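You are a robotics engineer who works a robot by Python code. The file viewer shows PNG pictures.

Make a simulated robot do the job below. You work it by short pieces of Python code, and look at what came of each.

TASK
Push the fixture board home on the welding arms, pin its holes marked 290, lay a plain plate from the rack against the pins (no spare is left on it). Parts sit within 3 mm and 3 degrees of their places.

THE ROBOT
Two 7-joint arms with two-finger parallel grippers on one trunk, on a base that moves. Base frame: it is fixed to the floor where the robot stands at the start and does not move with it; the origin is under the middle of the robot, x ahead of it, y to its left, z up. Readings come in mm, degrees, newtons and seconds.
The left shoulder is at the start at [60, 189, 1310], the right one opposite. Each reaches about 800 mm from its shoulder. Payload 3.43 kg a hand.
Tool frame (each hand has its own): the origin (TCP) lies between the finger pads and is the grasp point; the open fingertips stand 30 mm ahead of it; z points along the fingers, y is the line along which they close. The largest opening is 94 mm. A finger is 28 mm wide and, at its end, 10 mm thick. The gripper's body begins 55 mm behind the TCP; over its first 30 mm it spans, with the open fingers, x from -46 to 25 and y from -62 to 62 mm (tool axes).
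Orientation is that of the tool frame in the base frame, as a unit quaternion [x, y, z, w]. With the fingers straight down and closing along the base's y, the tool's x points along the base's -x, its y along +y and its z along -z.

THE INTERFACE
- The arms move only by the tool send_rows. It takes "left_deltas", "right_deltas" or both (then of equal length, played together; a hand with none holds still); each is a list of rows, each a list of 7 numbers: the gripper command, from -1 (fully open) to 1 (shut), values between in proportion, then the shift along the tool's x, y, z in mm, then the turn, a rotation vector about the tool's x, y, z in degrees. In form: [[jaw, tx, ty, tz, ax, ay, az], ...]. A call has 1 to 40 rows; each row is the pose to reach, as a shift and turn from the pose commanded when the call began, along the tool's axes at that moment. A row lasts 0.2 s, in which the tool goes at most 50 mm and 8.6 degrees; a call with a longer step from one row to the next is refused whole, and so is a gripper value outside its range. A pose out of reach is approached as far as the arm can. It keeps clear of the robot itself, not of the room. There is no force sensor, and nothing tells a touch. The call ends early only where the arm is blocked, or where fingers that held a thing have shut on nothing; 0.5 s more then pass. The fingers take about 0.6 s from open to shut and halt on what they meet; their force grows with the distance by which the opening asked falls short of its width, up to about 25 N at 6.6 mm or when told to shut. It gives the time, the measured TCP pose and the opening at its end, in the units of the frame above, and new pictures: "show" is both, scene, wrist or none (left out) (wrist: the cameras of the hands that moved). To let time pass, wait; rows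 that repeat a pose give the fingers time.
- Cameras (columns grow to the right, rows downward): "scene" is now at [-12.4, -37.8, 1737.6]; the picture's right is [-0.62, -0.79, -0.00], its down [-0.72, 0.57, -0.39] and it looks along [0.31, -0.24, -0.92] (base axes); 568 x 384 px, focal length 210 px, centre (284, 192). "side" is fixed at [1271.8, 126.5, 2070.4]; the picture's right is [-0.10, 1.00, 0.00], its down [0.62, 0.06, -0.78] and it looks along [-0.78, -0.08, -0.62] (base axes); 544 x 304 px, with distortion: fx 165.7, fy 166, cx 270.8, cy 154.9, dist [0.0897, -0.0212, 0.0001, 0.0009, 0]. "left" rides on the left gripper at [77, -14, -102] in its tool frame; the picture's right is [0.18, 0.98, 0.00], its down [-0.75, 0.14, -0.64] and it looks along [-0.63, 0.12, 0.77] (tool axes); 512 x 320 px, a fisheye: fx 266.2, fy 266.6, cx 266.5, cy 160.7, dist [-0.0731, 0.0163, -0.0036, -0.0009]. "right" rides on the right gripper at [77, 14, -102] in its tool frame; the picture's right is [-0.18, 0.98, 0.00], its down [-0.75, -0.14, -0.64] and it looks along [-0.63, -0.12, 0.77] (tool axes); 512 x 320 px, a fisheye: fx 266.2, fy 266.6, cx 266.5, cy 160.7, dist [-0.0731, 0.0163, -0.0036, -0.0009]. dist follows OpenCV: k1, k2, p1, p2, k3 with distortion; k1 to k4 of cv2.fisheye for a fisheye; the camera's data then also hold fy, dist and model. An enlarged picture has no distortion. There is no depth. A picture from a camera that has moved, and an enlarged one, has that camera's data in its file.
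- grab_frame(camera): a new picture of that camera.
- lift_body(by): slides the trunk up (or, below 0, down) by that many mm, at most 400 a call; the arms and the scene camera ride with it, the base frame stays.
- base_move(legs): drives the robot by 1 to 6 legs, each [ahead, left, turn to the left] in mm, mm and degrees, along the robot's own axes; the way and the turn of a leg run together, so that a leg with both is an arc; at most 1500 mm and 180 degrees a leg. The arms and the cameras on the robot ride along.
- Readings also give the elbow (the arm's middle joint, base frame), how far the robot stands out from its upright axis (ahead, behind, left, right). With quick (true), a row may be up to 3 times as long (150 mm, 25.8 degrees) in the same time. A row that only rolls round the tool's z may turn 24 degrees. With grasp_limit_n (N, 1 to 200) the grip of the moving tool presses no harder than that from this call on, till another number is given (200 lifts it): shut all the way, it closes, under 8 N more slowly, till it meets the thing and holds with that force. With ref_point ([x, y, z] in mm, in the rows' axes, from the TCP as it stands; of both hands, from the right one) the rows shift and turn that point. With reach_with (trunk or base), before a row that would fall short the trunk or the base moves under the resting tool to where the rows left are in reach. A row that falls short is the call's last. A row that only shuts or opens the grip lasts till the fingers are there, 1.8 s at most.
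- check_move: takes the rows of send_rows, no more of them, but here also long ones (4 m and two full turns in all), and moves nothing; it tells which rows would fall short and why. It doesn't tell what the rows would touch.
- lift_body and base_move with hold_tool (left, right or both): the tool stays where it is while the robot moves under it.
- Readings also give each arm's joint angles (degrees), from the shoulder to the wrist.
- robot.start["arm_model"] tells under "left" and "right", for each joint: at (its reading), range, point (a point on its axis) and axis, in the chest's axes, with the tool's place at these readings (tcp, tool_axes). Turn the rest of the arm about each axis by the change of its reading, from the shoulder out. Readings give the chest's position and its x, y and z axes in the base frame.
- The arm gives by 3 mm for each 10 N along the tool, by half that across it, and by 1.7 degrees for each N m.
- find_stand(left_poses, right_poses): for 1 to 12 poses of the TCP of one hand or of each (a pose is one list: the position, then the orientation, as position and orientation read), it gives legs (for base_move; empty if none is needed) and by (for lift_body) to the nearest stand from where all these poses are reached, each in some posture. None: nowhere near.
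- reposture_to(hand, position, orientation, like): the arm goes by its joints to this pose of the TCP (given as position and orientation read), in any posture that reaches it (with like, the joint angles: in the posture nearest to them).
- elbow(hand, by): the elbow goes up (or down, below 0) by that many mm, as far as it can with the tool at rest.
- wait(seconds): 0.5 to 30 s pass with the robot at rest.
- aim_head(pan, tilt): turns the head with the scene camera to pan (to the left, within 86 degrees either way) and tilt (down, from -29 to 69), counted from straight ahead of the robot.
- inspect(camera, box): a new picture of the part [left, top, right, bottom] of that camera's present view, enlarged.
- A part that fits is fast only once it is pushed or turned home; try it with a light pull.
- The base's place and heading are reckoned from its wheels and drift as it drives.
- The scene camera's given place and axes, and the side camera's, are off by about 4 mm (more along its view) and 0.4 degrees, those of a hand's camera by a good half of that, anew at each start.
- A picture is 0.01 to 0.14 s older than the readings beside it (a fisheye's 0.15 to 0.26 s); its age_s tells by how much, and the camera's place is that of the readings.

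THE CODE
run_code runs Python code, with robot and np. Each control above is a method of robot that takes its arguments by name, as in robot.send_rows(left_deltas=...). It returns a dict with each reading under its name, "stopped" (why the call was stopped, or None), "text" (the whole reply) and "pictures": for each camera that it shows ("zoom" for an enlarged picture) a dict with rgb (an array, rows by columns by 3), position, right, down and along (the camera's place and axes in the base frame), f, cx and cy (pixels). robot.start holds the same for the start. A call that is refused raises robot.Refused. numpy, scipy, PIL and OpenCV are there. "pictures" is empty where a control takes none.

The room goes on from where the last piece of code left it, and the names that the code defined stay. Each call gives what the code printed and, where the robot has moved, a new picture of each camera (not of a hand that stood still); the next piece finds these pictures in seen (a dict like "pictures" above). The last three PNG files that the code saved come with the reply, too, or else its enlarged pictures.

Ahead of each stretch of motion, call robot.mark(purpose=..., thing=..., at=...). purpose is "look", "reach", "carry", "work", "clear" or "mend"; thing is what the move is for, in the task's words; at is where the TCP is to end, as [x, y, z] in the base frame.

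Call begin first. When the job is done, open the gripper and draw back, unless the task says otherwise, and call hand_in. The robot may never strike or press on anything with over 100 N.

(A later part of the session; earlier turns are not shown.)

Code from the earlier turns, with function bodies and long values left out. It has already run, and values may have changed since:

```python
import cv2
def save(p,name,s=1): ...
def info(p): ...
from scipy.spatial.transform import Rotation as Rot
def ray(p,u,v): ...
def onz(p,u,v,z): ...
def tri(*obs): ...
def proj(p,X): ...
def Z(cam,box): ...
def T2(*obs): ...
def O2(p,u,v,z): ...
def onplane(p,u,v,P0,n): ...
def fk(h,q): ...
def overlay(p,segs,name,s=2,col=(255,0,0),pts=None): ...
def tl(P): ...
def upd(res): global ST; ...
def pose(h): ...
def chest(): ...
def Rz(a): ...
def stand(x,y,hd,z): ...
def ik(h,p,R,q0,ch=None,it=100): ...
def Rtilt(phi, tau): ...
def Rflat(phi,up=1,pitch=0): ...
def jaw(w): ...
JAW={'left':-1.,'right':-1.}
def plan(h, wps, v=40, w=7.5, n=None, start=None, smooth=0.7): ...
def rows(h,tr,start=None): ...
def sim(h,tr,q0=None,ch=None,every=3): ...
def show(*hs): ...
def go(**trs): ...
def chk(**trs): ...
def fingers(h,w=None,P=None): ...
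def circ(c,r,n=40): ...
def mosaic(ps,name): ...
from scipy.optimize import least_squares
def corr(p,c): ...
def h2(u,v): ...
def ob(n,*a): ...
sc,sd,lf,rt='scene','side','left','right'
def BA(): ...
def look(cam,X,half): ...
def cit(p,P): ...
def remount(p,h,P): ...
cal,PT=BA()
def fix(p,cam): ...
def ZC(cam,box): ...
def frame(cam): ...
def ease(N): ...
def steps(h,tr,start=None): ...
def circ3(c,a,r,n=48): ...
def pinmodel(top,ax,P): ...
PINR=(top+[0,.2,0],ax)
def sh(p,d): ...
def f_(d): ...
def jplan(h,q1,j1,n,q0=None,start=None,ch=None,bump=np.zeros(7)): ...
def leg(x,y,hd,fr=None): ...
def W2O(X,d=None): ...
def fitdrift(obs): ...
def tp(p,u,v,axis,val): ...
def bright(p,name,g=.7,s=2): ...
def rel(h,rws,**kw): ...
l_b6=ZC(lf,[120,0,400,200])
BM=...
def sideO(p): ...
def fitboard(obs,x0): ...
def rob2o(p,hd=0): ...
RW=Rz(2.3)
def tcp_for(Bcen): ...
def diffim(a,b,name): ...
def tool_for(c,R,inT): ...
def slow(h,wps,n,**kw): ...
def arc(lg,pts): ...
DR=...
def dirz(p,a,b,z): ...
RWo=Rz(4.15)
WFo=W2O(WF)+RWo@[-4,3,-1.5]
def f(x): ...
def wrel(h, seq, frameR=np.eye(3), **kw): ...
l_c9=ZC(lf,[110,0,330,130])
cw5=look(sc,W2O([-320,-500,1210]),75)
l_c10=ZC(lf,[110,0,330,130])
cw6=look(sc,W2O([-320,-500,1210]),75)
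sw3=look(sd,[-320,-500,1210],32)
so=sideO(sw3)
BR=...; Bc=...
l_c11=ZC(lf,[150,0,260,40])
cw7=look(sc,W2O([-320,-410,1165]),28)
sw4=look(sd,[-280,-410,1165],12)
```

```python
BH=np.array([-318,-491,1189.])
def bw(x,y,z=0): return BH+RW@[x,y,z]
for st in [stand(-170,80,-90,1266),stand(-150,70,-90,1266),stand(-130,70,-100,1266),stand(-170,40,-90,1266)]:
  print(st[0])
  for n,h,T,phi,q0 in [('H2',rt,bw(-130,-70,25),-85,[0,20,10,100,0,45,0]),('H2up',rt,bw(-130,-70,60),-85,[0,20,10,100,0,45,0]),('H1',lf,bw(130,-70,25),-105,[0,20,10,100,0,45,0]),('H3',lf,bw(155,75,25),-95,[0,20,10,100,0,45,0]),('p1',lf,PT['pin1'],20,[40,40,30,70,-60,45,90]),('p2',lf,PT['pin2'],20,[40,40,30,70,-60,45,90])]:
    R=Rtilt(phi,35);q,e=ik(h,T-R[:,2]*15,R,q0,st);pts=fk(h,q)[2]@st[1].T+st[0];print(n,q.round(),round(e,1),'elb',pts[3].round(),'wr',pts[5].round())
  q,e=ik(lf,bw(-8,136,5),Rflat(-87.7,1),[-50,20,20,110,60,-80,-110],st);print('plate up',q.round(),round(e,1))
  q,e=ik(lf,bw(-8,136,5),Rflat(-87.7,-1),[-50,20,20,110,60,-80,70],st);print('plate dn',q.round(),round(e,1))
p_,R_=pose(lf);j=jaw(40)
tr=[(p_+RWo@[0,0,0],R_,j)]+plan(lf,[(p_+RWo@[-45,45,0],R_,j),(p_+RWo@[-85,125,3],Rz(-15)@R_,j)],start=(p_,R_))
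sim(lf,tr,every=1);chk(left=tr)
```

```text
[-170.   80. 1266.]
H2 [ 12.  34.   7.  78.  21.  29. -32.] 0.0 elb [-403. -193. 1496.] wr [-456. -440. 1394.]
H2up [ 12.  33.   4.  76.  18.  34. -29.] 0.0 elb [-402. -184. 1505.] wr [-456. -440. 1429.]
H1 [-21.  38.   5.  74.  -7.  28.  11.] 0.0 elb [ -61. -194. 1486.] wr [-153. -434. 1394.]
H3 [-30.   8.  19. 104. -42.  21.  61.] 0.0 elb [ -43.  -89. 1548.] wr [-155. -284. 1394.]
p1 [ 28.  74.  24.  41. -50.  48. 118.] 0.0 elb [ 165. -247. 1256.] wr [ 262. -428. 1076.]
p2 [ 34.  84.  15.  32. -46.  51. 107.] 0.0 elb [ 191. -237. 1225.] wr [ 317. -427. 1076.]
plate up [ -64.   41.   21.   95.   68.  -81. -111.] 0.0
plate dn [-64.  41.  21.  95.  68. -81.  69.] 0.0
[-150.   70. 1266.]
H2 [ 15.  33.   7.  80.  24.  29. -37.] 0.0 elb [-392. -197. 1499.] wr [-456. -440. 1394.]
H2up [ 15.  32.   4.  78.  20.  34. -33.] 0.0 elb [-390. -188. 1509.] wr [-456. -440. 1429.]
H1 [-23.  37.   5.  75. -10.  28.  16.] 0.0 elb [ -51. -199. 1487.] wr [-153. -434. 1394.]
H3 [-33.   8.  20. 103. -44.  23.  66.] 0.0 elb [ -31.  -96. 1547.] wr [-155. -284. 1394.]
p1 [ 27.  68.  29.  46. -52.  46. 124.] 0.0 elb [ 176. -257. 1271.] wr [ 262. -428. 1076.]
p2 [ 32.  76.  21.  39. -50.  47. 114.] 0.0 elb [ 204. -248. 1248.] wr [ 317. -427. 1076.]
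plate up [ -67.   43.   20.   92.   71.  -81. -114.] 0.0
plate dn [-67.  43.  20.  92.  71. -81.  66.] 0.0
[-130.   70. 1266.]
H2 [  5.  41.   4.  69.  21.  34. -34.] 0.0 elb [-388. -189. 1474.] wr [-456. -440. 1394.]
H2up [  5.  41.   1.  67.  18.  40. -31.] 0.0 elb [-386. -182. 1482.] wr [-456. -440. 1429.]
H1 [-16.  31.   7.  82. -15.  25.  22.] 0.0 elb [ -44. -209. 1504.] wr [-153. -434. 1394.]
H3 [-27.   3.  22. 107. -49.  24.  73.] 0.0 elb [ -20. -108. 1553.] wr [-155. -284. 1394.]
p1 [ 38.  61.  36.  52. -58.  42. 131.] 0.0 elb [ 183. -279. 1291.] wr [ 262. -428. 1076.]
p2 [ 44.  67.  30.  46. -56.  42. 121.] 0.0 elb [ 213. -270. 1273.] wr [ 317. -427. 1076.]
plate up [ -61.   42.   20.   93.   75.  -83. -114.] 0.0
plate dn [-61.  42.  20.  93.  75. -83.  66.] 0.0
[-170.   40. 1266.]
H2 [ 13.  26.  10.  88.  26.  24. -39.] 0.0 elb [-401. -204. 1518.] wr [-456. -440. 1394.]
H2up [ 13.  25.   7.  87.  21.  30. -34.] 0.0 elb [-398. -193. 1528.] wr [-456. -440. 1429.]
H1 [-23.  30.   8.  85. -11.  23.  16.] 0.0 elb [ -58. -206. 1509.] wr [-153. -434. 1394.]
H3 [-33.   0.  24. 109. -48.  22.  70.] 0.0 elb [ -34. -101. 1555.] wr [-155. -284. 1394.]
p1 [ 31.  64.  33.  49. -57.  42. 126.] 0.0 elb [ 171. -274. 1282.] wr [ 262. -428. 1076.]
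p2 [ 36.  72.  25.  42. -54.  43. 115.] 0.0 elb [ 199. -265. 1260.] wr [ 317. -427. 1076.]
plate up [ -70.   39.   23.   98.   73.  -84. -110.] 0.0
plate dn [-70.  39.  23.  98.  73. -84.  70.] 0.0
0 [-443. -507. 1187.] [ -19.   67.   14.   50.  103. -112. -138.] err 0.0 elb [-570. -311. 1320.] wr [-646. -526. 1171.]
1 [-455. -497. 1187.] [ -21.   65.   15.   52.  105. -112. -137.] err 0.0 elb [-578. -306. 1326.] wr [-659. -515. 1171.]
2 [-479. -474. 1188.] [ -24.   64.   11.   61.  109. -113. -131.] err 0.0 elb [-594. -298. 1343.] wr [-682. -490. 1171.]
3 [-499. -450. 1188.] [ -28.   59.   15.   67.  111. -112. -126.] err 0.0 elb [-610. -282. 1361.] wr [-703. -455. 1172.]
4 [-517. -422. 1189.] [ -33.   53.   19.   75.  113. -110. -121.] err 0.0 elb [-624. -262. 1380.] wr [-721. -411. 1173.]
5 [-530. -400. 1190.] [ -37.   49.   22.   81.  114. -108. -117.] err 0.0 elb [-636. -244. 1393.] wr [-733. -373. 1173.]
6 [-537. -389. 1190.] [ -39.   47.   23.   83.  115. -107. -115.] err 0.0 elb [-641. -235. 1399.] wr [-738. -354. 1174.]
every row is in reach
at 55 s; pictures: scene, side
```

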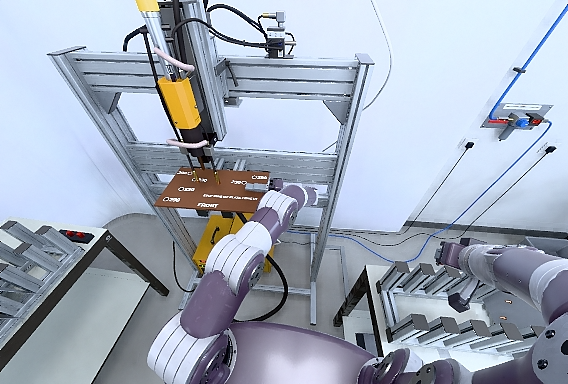

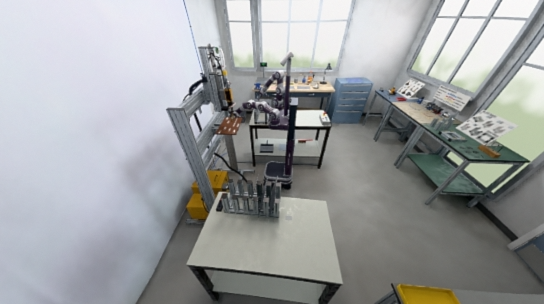

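```python
p_,R_=pose(lf);j=jaw(40);p1=p_+RWo@[0,5,0]
tr=[(p1,R_,1.),(p1,R_,j)]
JAW[lf]=j
tr+=plan(lf,[(p_+RWo@[-45,52,0],R_,j),(p_+RWo@[-88,130,4],Rz(-12)@R_,j),([-525,-295,1235],Rtilt(-15,50),j)],start=(p1,R_),smooth=.5)
print(steps(lf,tr));sim(lf,tr,every=1);chk(left=tr)
```

```text
(21, np.float64(37.7), np.float64(7.1))
0 [-443. -502. 1187.] [ -19.   66.   15.   51.  104. -112. -137.] err 0.0 elb [-571. -309. 1325.] wr [-647. -521. 1171.]
1 [-443. -502. 1187.] [ -19.   66.   15.   51.  104. -112. -137.] err 0.0 elb [-571. -309. 1325.] wr [-647. -521. 1171.]
2 [-457. -490. 1187.] [ -21.   64.   16.   53.  106. -113. -135.] err 0.0 elb [-580. -303. 1331.] wr [-661. -508. 1171.]
3 [-484. -464. 1188.] [ -25.   66.    4.   69.  111. -113. -128.] err 0.0 elb [-600. -297. 1352.] wr [-688. -480. 1171.]
4 [-507. -434. 1189.] [ -30.   61.    7.   77.  114. -112. -123.] err 0.0 elb [-618. -278. 1372.] wr [-712. -438. 1172.]
5 [-527. -403. 1190.] [ -35.   56.   10.   84.  116. -109. -117.] err 0.0 elb [-636. -256. 1391.] wr [-731. -391. 1174.]
6 [-538. -383. 1193.] [ -38.   52.   12.   88.  119. -108. -112.] err 0.0 elb [-644. -241. 1405.] wr [-742. -364. 1182.]
7 [-538. -375. 1196.] [ -39.   50.   12.   90.  121. -106. -106.] err 0.0 elb [-642. -235. 1416.] wr [-743. -360. 1195.]
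8 [-537. -368. 1199.] [ -39.   47.   12.   91.  124. -104. -100.] err 0.0 elb [-638. -230. 1427.] wr [-742. -359. 1211.]
9 [-536. -362. 1202.] [ -39.   44.   13.   92.  126. -102.  -95.] err 0.0 elb [-633. -224. 1439.] wr [-740. -356. 1226.]
10 [-535. -355. 1206.] [ -39.   41.   13.   94.  128. -100.  -89.] err 0.0 elb [-627. -217. 1452.] wr [-737. -352. 1242.]
11 [-534. -349. 1209.] [-39.  38.  13.  95. 130. -98. -83.] err 0.0 elb [-621. -209. 1465.] wr [-733. -347. 1258.]
12 [-533. -342. 1212.] [-39.  35.  14.  97. 132. -95. -78.] err 0.0 elb [-614. -200. 1478.] wr [-728. -340. 1274.]
13 [-532. -336. 1215.] [-39.  31.  14. 100. 133. -92. -72.] err 0.0 elb [-606. -190. 1491.] wr [-723. -332. 1289.]
14 [-531. -329. 1218.] [-39.  28.  15. 102. 134. -89. -67.] err 0.0 elb [-598. -178. 1503.] wr [-717. -323. 1304.]
15 [-530. -322. 1222.] [-39.  24.  15. 105. 135. -86. -61.] err 0.0 elb [-589. -166. 1515.] wr [-710. -312. 1318.]
16 [-529. -316. 1225.] [-40.  20.  16. 107. 135. -83. -55.] err 0.0 elb [-580. -153. 1526.] wr [-703. -300. 1332.]
17 [-527. -309. 1228.] [-40.  16.  16. 110. 135. -80. -49.] err 0.0 elb [-569. -140. 1536.] wr [-695. -287. 1344.]
18 [-526. -303. 1231.] [-41.  12.  17. 113. 135. -77. -43.] err 0.0 elb [-559. -125. 1546.] wr [-687. -273. 1355.]
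19 [-525. -298. 1234.] [-41.   9.  17. 115. 135. -75. -38.] err 0.0 elb [-550. -113. 1552.] wr [-680. -261. 1363.]
20 [-525. -295. 1235.] [-41.   7.  17. 117. 135. -74. -36.] err 0.0 elb [-545. -107. 1555.] wr [-677. -254. 1367.]
every row is in reach
at 55 s; pictures: scene, side
```

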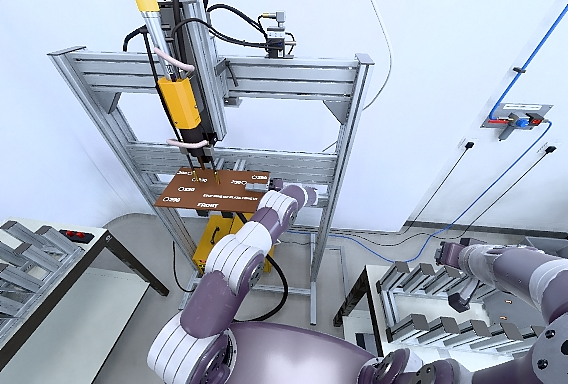

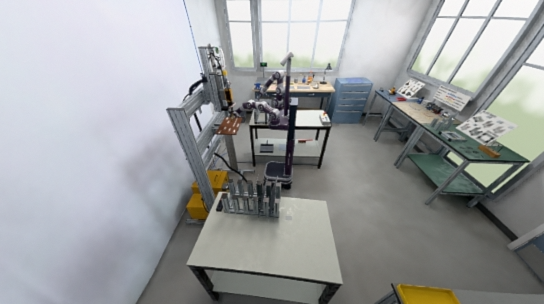

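```python
robot.mark(purpose='clear',thing='fixture board',at=[-525,-295,1235])
res=go(left=tr)
cw8=look(sc,W2O([-320,-500,1210]),75);save(cw8,'a.png',2)
sw5=look(sd,[-320,-500,1210],32);save(sw5,'b.png',2)
```

```text
stopped: None t 60.4 base [-661.4, 35.8, -90.6] chest [-657.7, 36.7, 1266.7]
left [-525.2 -301.3 1235.1] z [ 0.741 -0.202 -0.641] y [ 0.262  0.965 -0.002] w 40.1 q [-41.0, -6.8, 41.3, 101.2, 134.9, -77.1, -39.8] elb [-535.0, -97.2, 1536.7]
 err left [-0.2 -6.3  0.1] [-0.17 -0.11 -0.16]
at 60 s; pictures: scene, left, side, a.png, b.png
```

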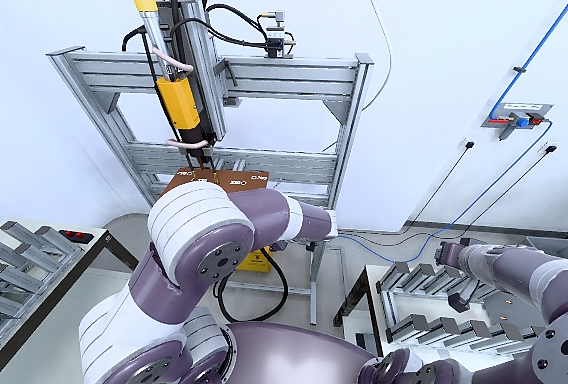

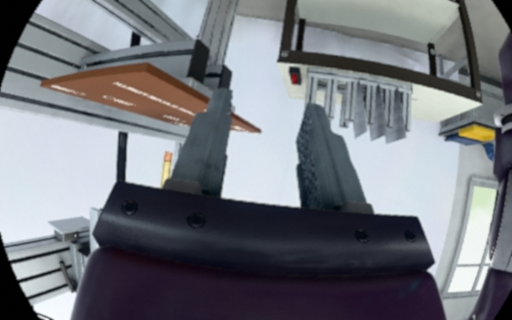

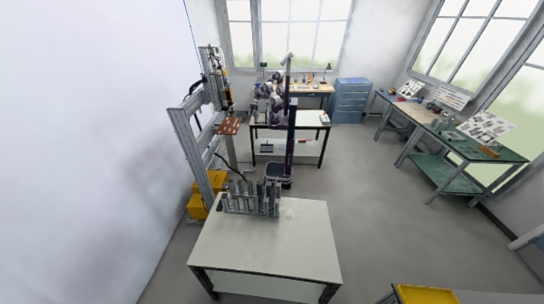

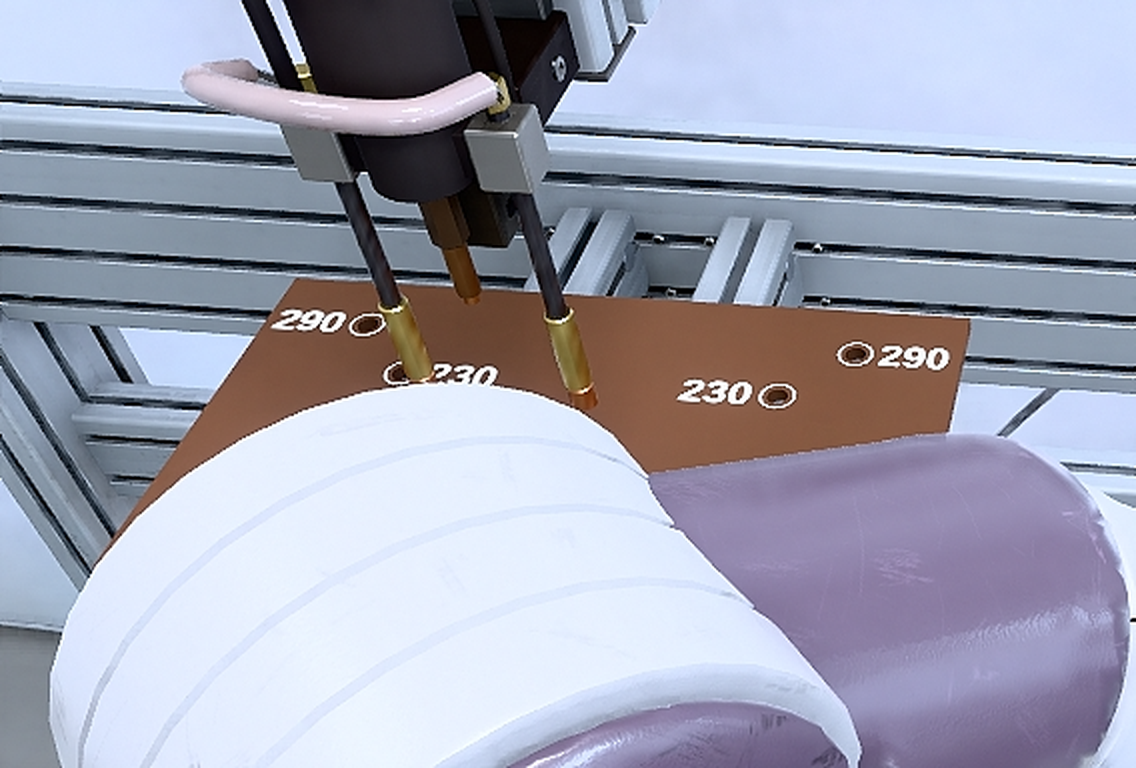

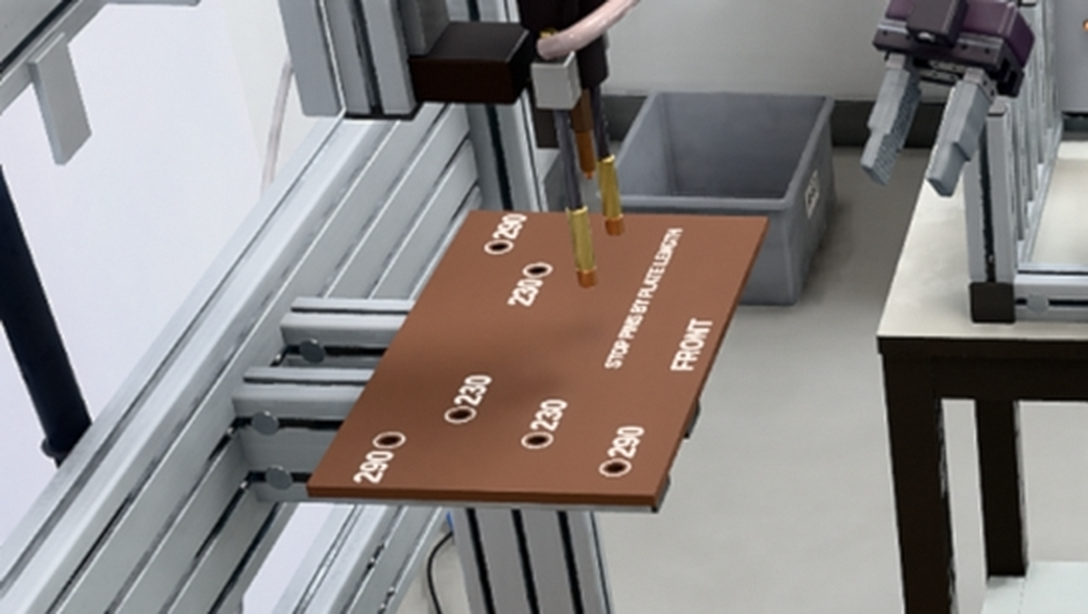

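```python
l_d1=ZC(lf,[165,35,245,115]);bright(l_d1,'c.png')
def O2W(X): return (np.array(X,float)-[DR[0],DR[1],0])@Rz(DR[2])
BH=O2W(Bc);print(BH);RBw=Rz(4.69-DR[2])
def bw(x,y,z=0): return BH+RBw@[x,y,z]
tgt=W2O([-160,75,0]);lg=leg(tgt[0],tgt[1],-90+DR[2]);print(lg)
robot.mark(purpose='carry',thing='pin',at=(W2O(bw(-130,-61,38))).round().tolist())
upd(robot.base_move(legs=[lg]));show()
cx1=look(sc,W2O([-320,-500,1210]),85);save(cx1,'a.png',2)
cx2=ZC(sc,[60,190,220,340]);save(cx2,'b.png',2)
```

```text
[-318.00066115 -489.3029904  1188.62398474]
[-34.3565934028872, 500.9881366875888, 2.228737159454866]
stopped: None t 63.8 base [-158.3, 83.8, -87.5] chest [-157.0, 82.3, 1266.6]
left [  -9.2 -247.9 1233.4] z [ 0.751 -0.164 -0.639] y [ 0.212  0.977 -0.002] w 40.1 q [-41.0, -6.8, 41.4, 101.3, 134.9, -77.1, -39.7] elb [-31.8, -43.6, 1539.9]
right [-483.6 -269.8 1255.2] z [-0.125 -0.568 -0.814] y [ 0.977 -0.214 -0.001] w 18.4 q [36.7, -13.6, 8.1, 138.8, 44.0, 18.0, -60.5] elb [-333.1, 27.1, 1586.2]
at 64 s; pictures: scene, right, left, side, c.png, a.png, b.png
```

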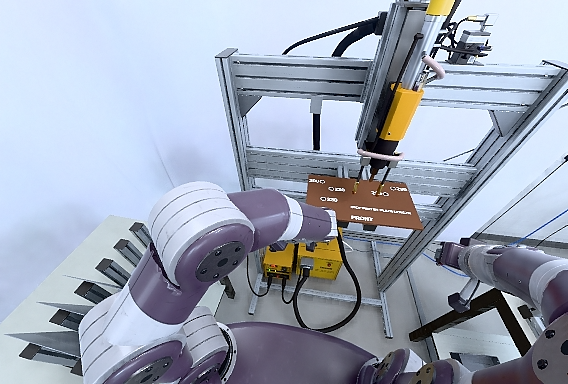

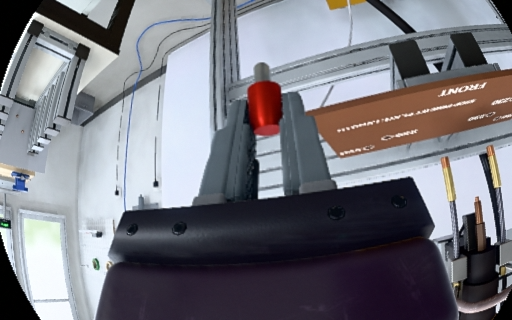

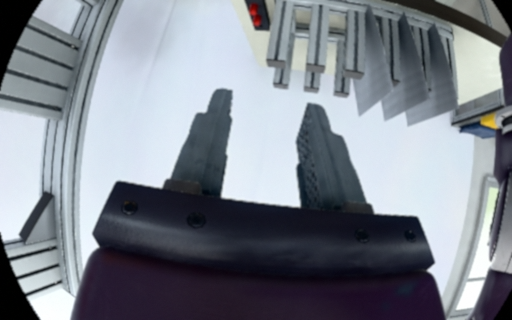

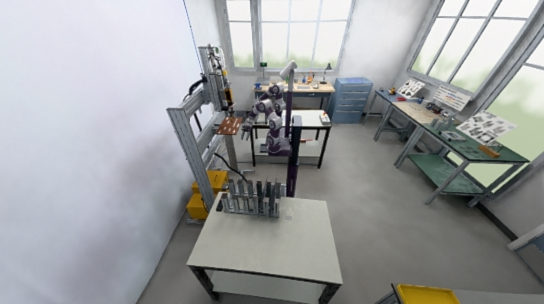

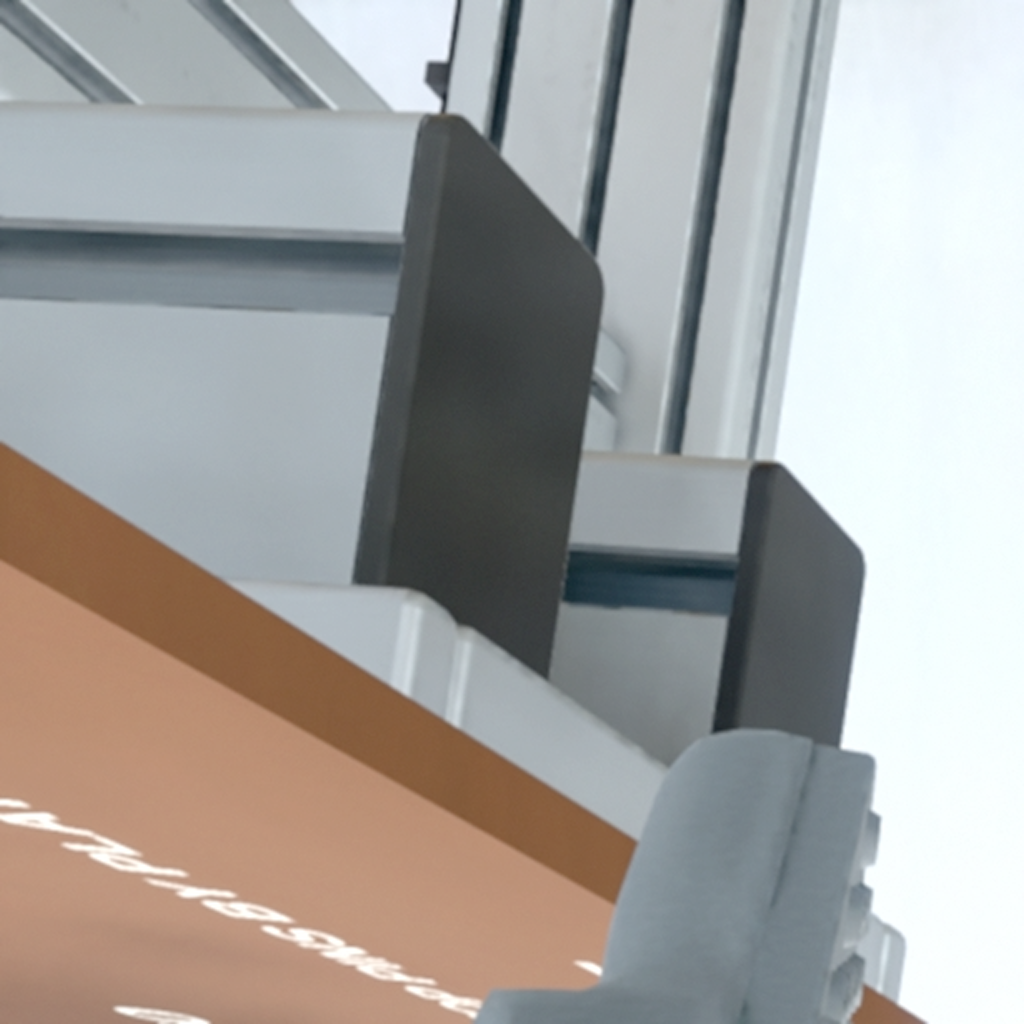

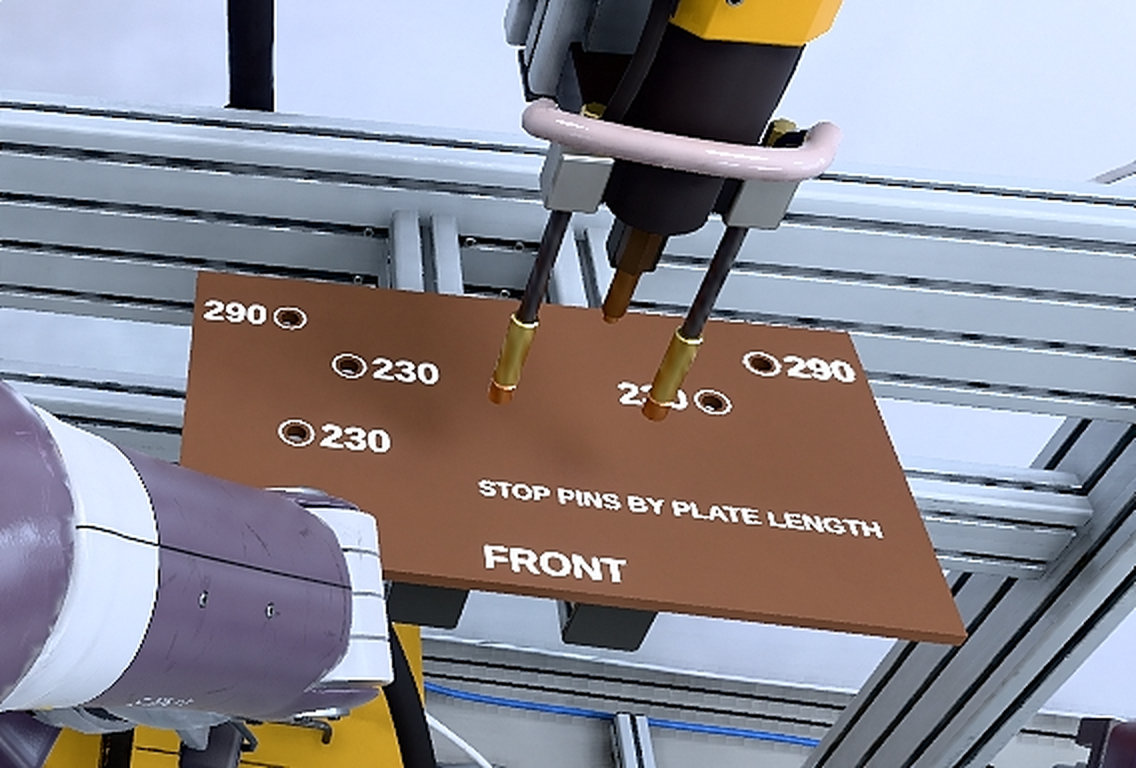

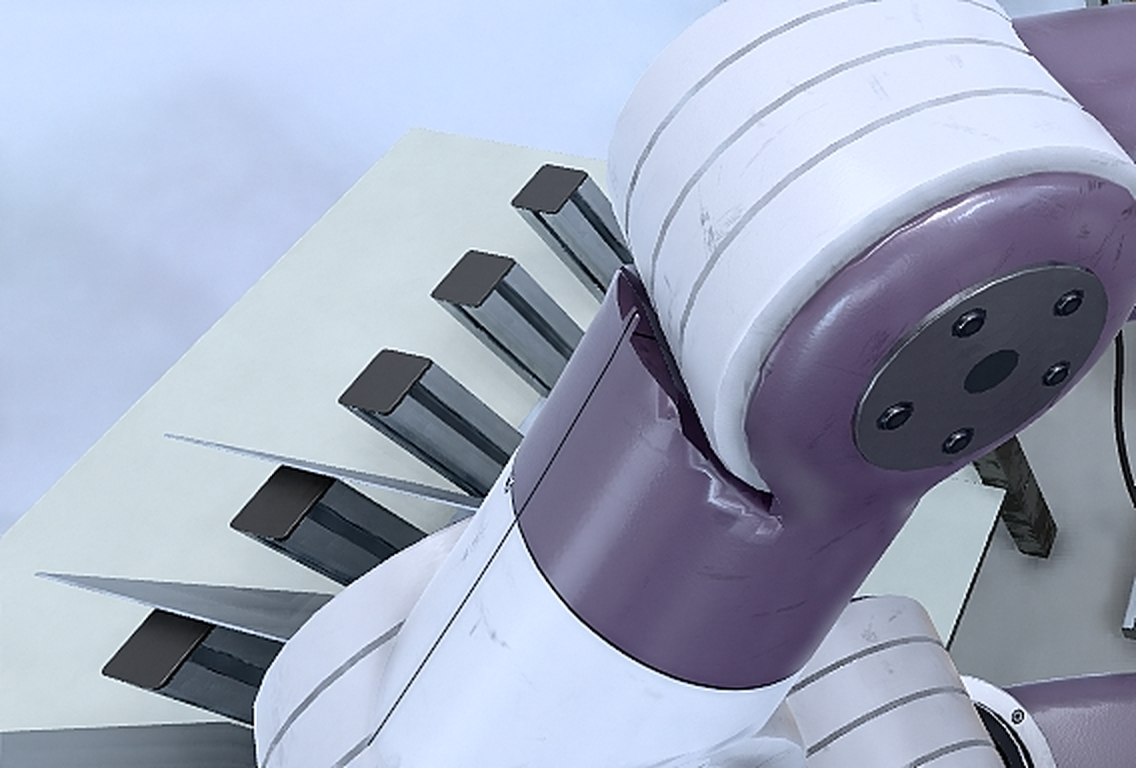

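```python
DR=fitdrift([(bw(-130,-70),cx1,761,363),(bw(130,-70),cx1,290,318),(bw(-97,-35),cx1,713,402),(bw(97,-35),cx1,349,365),(bw(125,20),cx1,296,433),('tip1',cx1,501,398),('tip2',cx1,653,415),('post0',cx2,551,188),('post1',cx2,473,278),('post2',cx2,386,382)])
print('hose',[O2W(O2(cx1,840,140,z)).round() for z in(1380,1400,1420)],[O2W(O2(cx1,522,120,z)).round() for z in(1380,1400,1420)],O2W(O2(cx1,700,172,1400)).round())
def bo(x,y,z=0): return W2O(bw(x,y,z))
def pin_pose(PIN,hole,gap,phi):
    # tool pose that puts the held pin upright with its head's underside 'gap' above the hole
    top,ax=PIN;R=Rtilt(phi,35);a=R@ax;rv=np.cross(a,[0,0,-1]);R=Rot.from_rotvec(rv).as_matrix()@R
    return np.array(hole)+[0,0,25.3+gap]-R@top,R
H2=bo(-130,-70);pT,RT=pin_pose(PINR,H2,28,-76+DR[2])
Rp=Rtilt(22+DR[2],35);pin1=W2O(PT['pin1']);pre=pin1-Rp[:,2]*(15+45)
N=16
trR=plan(rt,[(pT+[-18,110,30],RT,1.),(pT+[0,8,20],RT,1.),(pT,RT,1.)],n=N,smooth=.5)
trL=plan(lf,[([240,-400,1090],Rtilt(12,38),jaw(42)),(pre,Rp,jaw(42))],n=N,smooth=1.5)
print(steps(rt,trR),steps(lf,trL));sim(rt,trR);sim(lf,trL,every=2);chk(left=trL,right=trR)
```

```text
drift [12.47  5.08  1.48] res mm [ 1.5 -0.4 -0.  -0.4  0.7 -0.7  0.2  0.   0.7 -0.8 -0.9  0.4  0.3 -0.  -1.4 -0.4  0.1  0.6 -0.8 -0.9]
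hose [array([-396., -493., 1380.]), array([-382., -461., 1400.]), array([-368., -429., 1420.])] [array([-264., -481., 1380.]), array([-258., -450., 1400.]), array([-252., -419., 1420.])] [-324. -427. 1400.]
(16, np.float64(21.6), np.float64(3.1)) (16, np.float64(35.5), np.float64(3.0))
0 [-481. -280. 1257.] [ 36. -12.   8. 137.  44.  18. -61.] err 0.0 elb [-338.   22. 1583.] wr [-459. -163. 1424.]
3 [-465. -342. 1267.] [ 29.  -2.   6. 126.  41.  22. -60.] err 0.0 elb [-359.  -19. 1582.] wr [-463. -224. 1434.]
6 [-450. -404. 1277.] [ 25.   8.   4. 114.  38.  29. -60.] err 0.0 elb [-375.  -65. 1573.] wr [-467. -287. 1444.]
9 [-435. -466. 1283.] [ 21.  19.   1. 100.  34.  35. -58.] err 0.0 elb [-386. -114. 1555.] wr [-466. -353. 1450.]
12 [-424. -529. 1277.] [ 17.  30.  -2.  87.  29.  37. -49.] err 0.0 elb [-390. -165. 1527.] wr [-456. -416. 1444.]
15 [-419. -563. 1255.] [ 16.  38.  -3.  79.  28.  37. -47.] err 0.0 elb [-392. -196. 1502.] wr [-451. -450. 1422.]
0 [   4. -256. 1226.] [-38.  -6.  42. 100. 134. -75. -40.] err 0.0 elb [ -27.  -55. 1532.] wr [-149. -226. 1358.]
2 [  59. -289. 1194.] [-25.  -1.  44.  97. 130. -67. -41.] err 0.0 elb [ -14.  -88. 1519.] wr [ -90. -273. 1334.]
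4 [ 113. -322. 1163.] [-13.   6.  44.  91. 128. -61. -44.] err 0.0 elb [   6. -127. 1499.] wr [ -30. -320. 1310.]
6 [ 167. -355. 1131.] [ -3.  16.  42.  82. 128. -57. -48.] err 0.0 elb [  34. -167. 1472.] wr [  32. -365. 1285.]
8 [ 220. -381. 1096.] [  5.  28.  39.  72. 130. -55. -52.] err 0.0 elb [  66. -201. 1436.] wr [  93. -403. 1255.]
10 [ 271. -392. 1053.] [ 12.  40.  36.  63. 131. -54. -55.] err 0.0 elb [ 100. -223. 1395.] wr [ 150. -423. 1216.]
12 [ 319. -390. 1003.] [ 18.  51.  33.  54. 132. -52. -57.] err 0.0 elb [ 133. -236. 1347.] wr [ 204. -429. 1168.]
14 [ 362. -385.  956.] [ 23.  64.  28.  45. 133. -52. -60.] err 0.0 elb [ 163. -240. 1297.] wr [ 252. -430. 1123.]
15 [ 371. -384.  945.] [ 24.  67.  27.  42. 134. -53. -61.] err 0.0 elb [ 169. -239. 1284.] wr [ 263. -430. 1113.]
every row is in reach
at 64 s; pictures: scene, side
```

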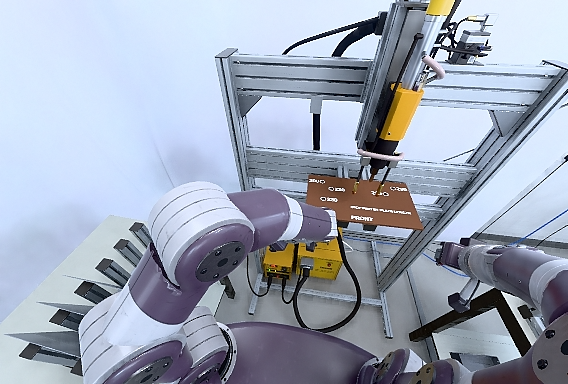

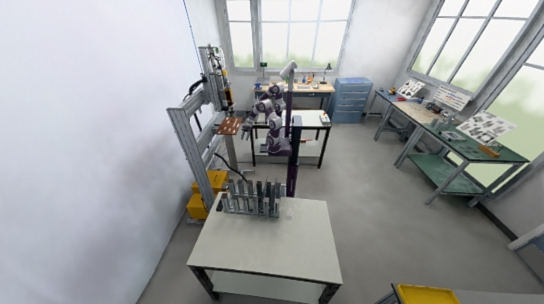

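```python
res=go(left=trL,right=trR)
r_h1=ZC(rt,[200,5,330,135]);l_p1=look(lf,pin1-[0,0,10],75)
def pinmodel(top,ax,P):
    t=P[0]+P[1]@top;a=P[1]@ax
    return [circ3(t+a*d,a,r) for d,r in[(0,7.5),(25.5,10),(41,5),(44.3,3)]]
overlay(r_h1,pinmodel(*PINR,pose(rt))+[circ(H2,6),circ(H2,11)],'a.png',col=(0,255,0))
overlay(l_p1,fingers(lf)+[circ(pin1,7.5),circ(pin1-[0,0,25.5],10)],'b.png',col=(0,255,0))
c_h1=look(sc,H2+[0,0,25],30);overlay(c_h1,pinmodel(*PINR,pose(rt))+[circ(H2,6)],'c.png',col=(0,255,0))
```

```text
stopped: None t 68.1 base [-158.4, 83.8, -87.5] chest [-156.6, 78.5, 1266.3]
left [ 374.2 -386.   946.3] z [ 0.526  0.227 -0.82 ] y [-0.395  0.919  0.001] w 43.1 q [24.2, 68.0, 22.4, 46.8, 132.9, -51.2, -60.3] elb [171.6, -239.9, 1291.3]
right [-417.7 -564.7 1256. ] z [ 0.154 -0.554 -0.818] y [0.964 0.265 0.002] w 18.4 q [15.5, 35.5, 0.2, 78.8, 27.4, 36.8, -46.3] elb [-392.0, -191.3, 1507.0]
 err left [ 3.2 -2.5  1.1] [ 0.04  0.06 -0.23]
 err right [ 1.6 -1.5  1.2] [ 0.01  0.17 -0.1 ]
at 68 s; pictures: scene, right, left, side, a.png, b.png, c.png
```

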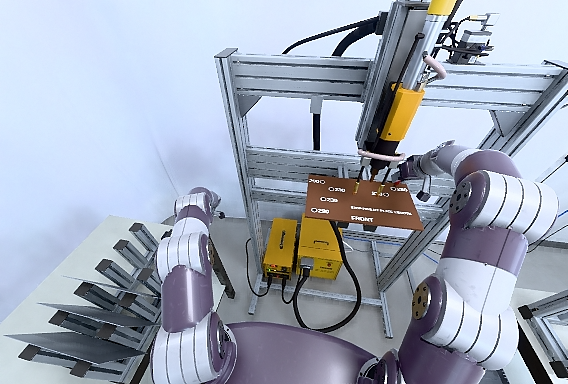

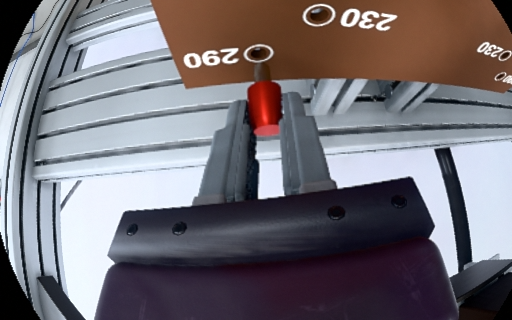

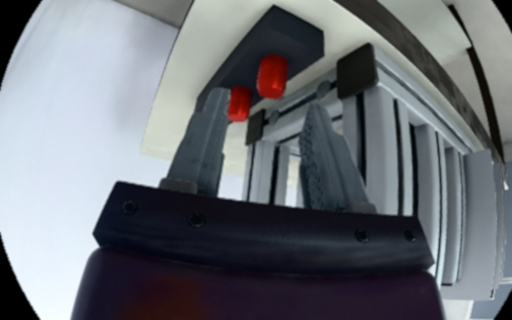

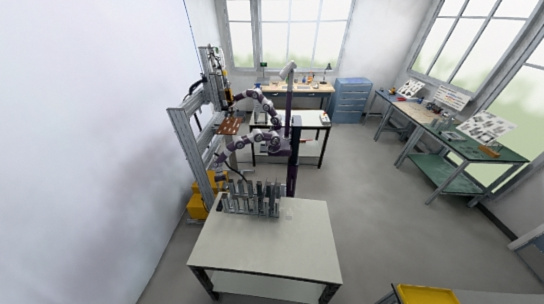

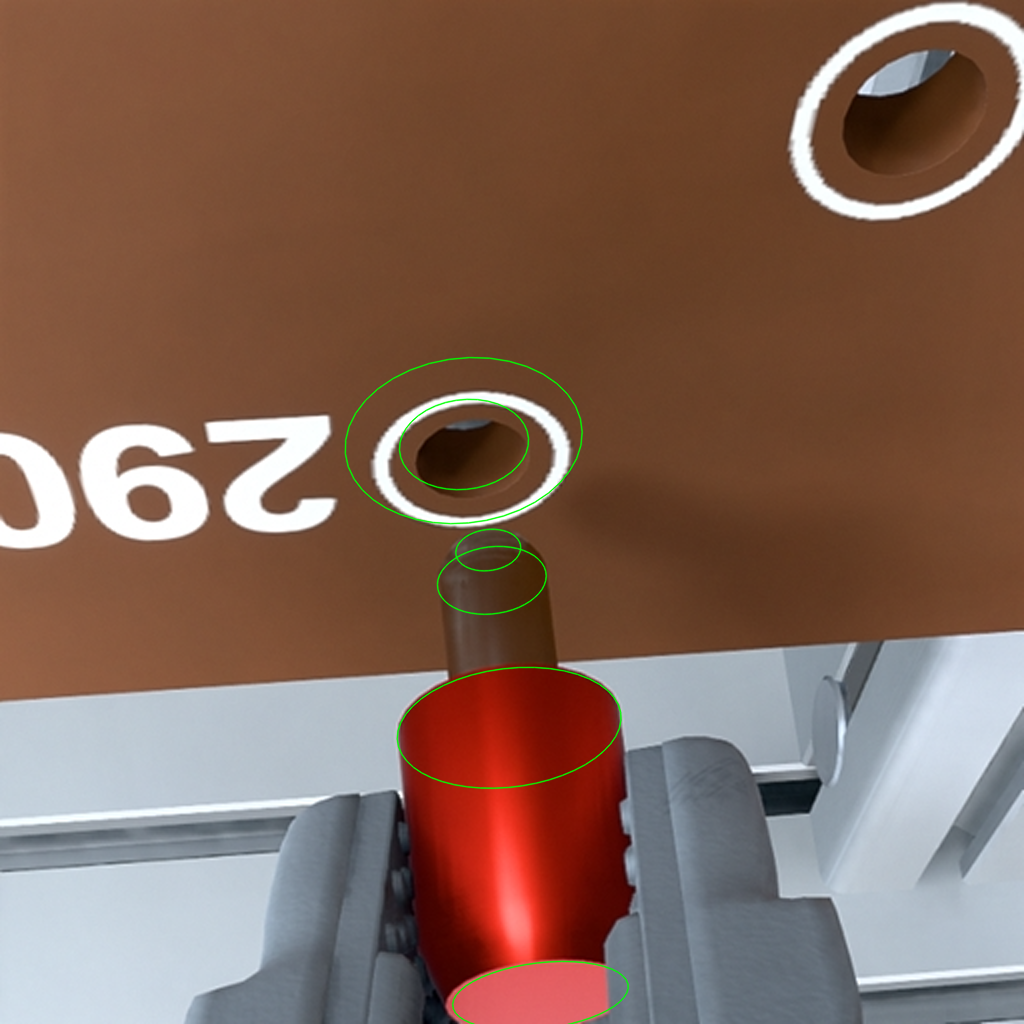

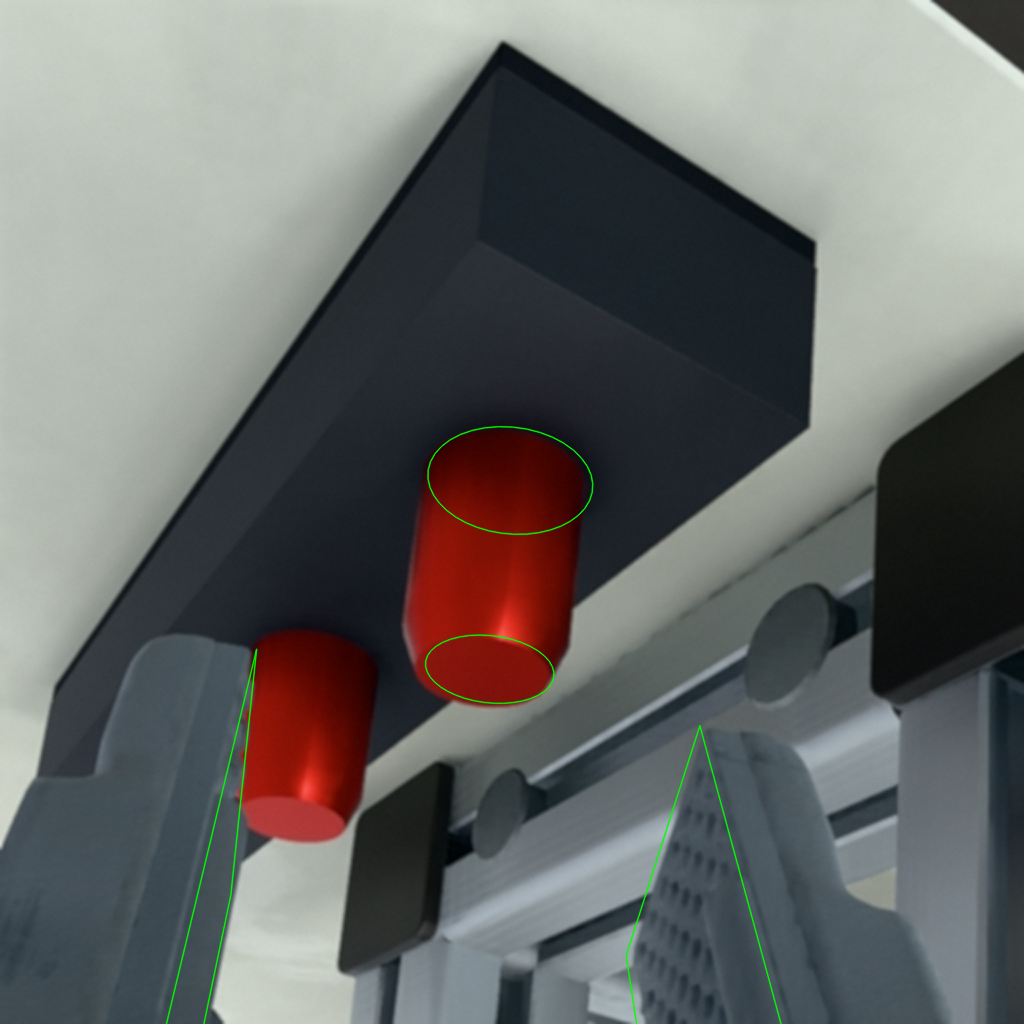

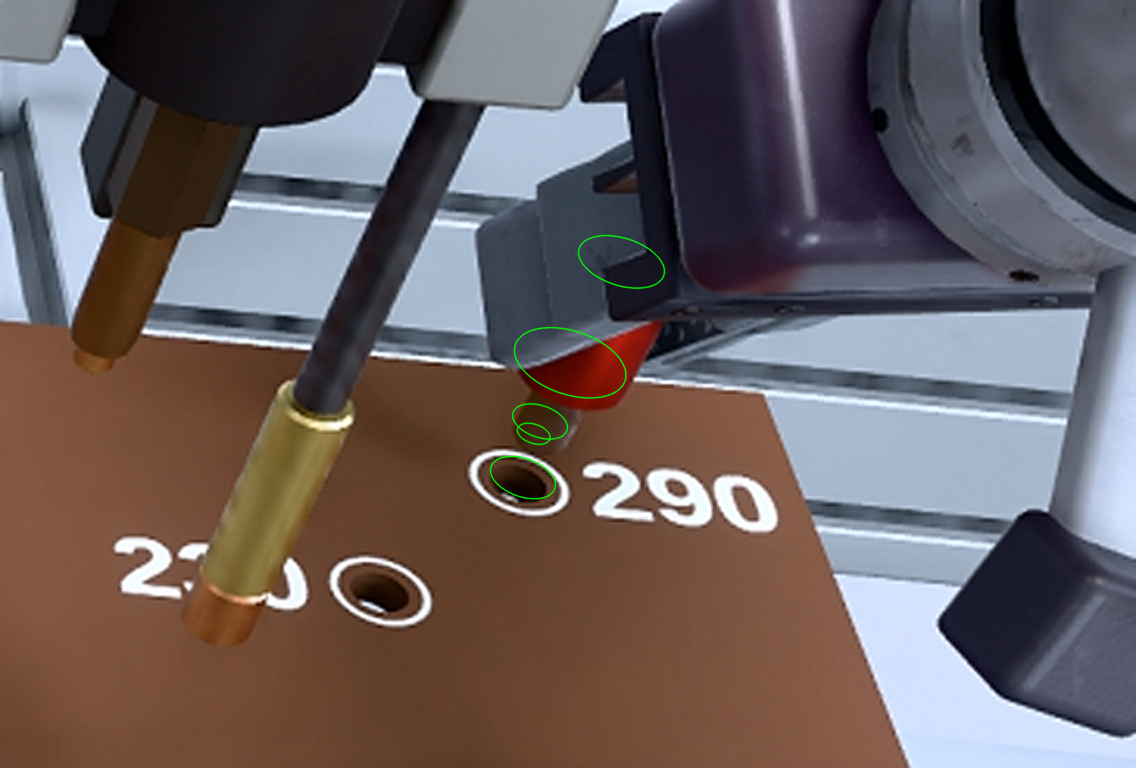

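```python
def ring(p,X):
    # rectify round X on its level plane, find the white ring, give its centre in the picture
    s=10;g=(np.arange(-180,181))/s;xx,yy=np.meshgrid(g,g)
    uv=proj(p,np.stack([xx.ravel()+X[0],yy.ravel()+X[1],0*xx.ravel()+X[2]],1)).reshape(361,361,2).astype(np.float32)
    im=cv2.remap(p['rgb'].min(2),uv[...,0],uv[...,1],cv2.INTER_LINEAR).astype(np.float32)
    best=None
    for r0 in np.arange(8.1,9.3,.1):
        k=np.arange(-105,106)/s;rr=np.hypot(*np.meshgrid(k,k));T=np.exp(-((rr-r0)/.55)**2).astype(np.float32);T/=T.sum()
        m=cv2.matchTemplate(im,T,cv2.TM_CCORR);_,mx,_,loc=cv2.minMaxLoc(m)
        if best is None or mx>best[0]: best=(mx,r0,loc)
    c=np.array([(best[2][0]+105-180)/s,(best[2][1]+105-180)/s,0])+X
    return proj(p,c)[0],best[0],best[1]
def board_by_hand(h,names):
    obs=[]
    for n in names:
        X=bo(*BM[n]);f=frame(h);uv=proj(f,X)[0]
        if not(0<uv[0]<512 and -25<uv[1]<320): print(n,'out');continue
        p=ZC(h,[max(0,uv[0]-50),max(0,uv[1]-50),min(512,uv[0]+50),max(20,uv[1]+50)]);u,sc_,r0=ring(p,X);print(n,(onz(p,*u,X[2])-X).round(1),round(sc_),round(r0,1));obs.append((p,X,u))
    X0=obs[0][1]
    def f(x):
        R=Rot.from_rotvec(np.radians(x[3:])).as_matrix()
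        return np.r_[np.concatenate([(proj(p,X0+x[:3]+R@(X-X0))[0]-u)/p['f']*np.linalg.norm(X-p['position'])/(.1 if i==0 else .3) for i,(p,X,u) in enumerate(obs)]),x[3:]/.25,x[:3]/3]
    s=least_squares(f,np.zeros(6));cov=np.linalg.inv(s.jac.T@s.jac);print('shift',s.x.round(2),'sd',np.sqrt(np.diag(cov)).round(2),'res',s.fun.round(1));return X0+s.x[:3]
Hh=board_by_hand(rt,['290a','230a','230b','290b'])
def pintip(h,PIN): p,R=pose(h);return p+R@(PIN[0]+PIN[1]*44.3)
print('hole - tip',(Hh-pintip(rt,PINR)).round(2),'axis',(pose(rt)[1]@PINR[1]).round(3))
s_h1=look(sd,bw(-130,-70,25),12);overlay(sideO(s_h1),pinmodel(*PINR,pose(rt))+[circ(H2,9)],'a.png',col=(0,255,0))
print('pin1',O2(l_p1,486,671,pin1[2]),pin1,'pin2',O2(l_p1,293,819,pin1[2]),W2O(PT['pin2']))
```

```text
290a [ 1.  -2.3  0. ] 239 8.5
230a [ 1.1 -2.4  0. ] 233 8.5
230b [ 0.8 -2.7  0. ] 217 8.5
290b [ 0.6 -2.8  0. ] 200 8.4
shift [ 0.98 -2.22  0.07  0.01  0.05 -0.16] sd [0.12 0.36 0.32 0.19 0.08 0.09] res [-0.1  0.   0.1 -0.2 -0.3  0.2  0.4 -0.2  0.   0.2 -0.6  0.3 -0.7  0. ]
hole - tip [ -0.41  -0.75 -10.12] axis [-0.003  0.    -1.   ]
pin1 [ 403. -370.  896.] [ 402.56554554 -369.80024915  896.02210429] pin2 [ 457.5 -368.7  896. ] [ 457.78169774 -367.70952302  895.68314128]
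at 68 s; pictures: a.png
```

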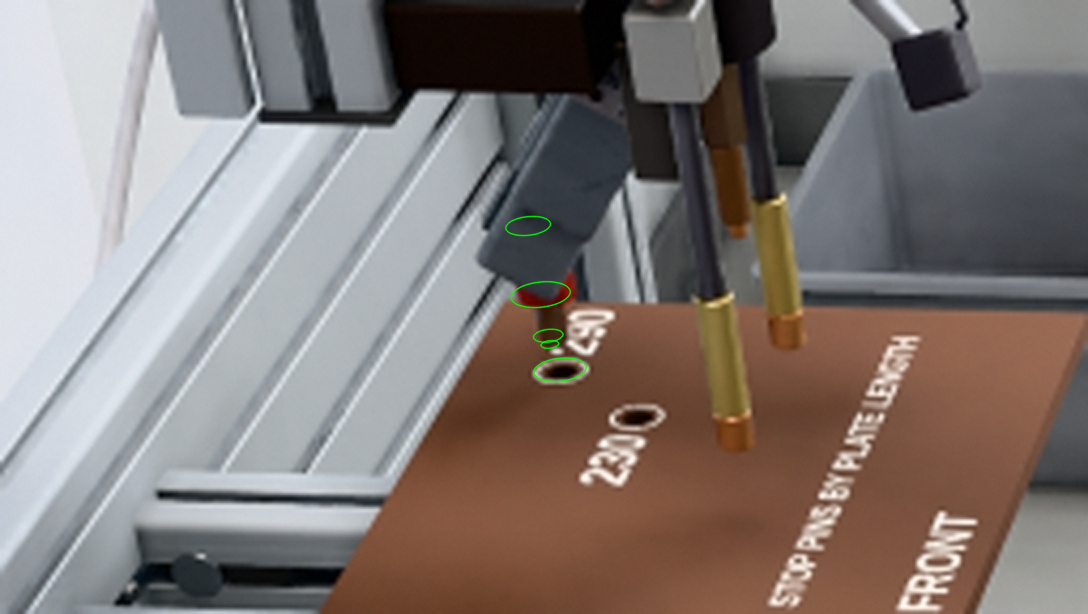

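```python
def seq(h,lst):
    p,R=pose(h);return [(p+np.array(d,float),R,j) for j,d in lst]
d=Hh-pintip(rt,PINR)
trR=seq(rt,[(1.,[d[0],d[1],z]) for z in(-3,-8,-12,-16,-19)])
g=np.array([403,-370,896.])-Rp[:,2]*15.3
trL=plan(lf,[(g,Rp,jaw(42))],n=5)
res=go(left=trL,right=trR)
r_h2=ZC(rt,[200,15,330,145]);overlay(r_h2,pinmodel(*PINR,pose(rt)),'a.png',col=(0,255,0))
l_p2=look(lf,pin1-[0,0,10],65);overlay(l_p2,fingers(lf)+[circ(pin1,7.5),circ(pin1-[0,0,25.5],10)],'b.png',col=(0,255,0))
```

```text
stopped: None t 69.7 base [-158.4, 83.8, -87.5] chest [-156.5, 78.6, 1266.3]
left [ 391.5 -373.   908.3] z [ 0.523  0.232 -0.82 ] y [-0.401  0.916  0.003] w 43.1 q [26.6, 75.3, 20.7, 42.4, 131.6, -49.6, -60.5] elb [183.0, -239.2, 1258.9]
right [-420.1 -564.7 1236.3] z [ 0.154 -0.554 -0.818] y [0.964 0.265 0.002] w 18.4 q [15.7, 36.0, 1.7, 79.8, 29.6, 34.2, -49.0] elb [-395.0, -198.1, 1500.3]
 err left [-3.5  0.5 -0.2] [0.13 0.19 0.17]
 err right [-2.   0.7 -0.7] [0. 0. 0.]
at 70 s; pictures: scene, right, left, side, a.png, b.png
```

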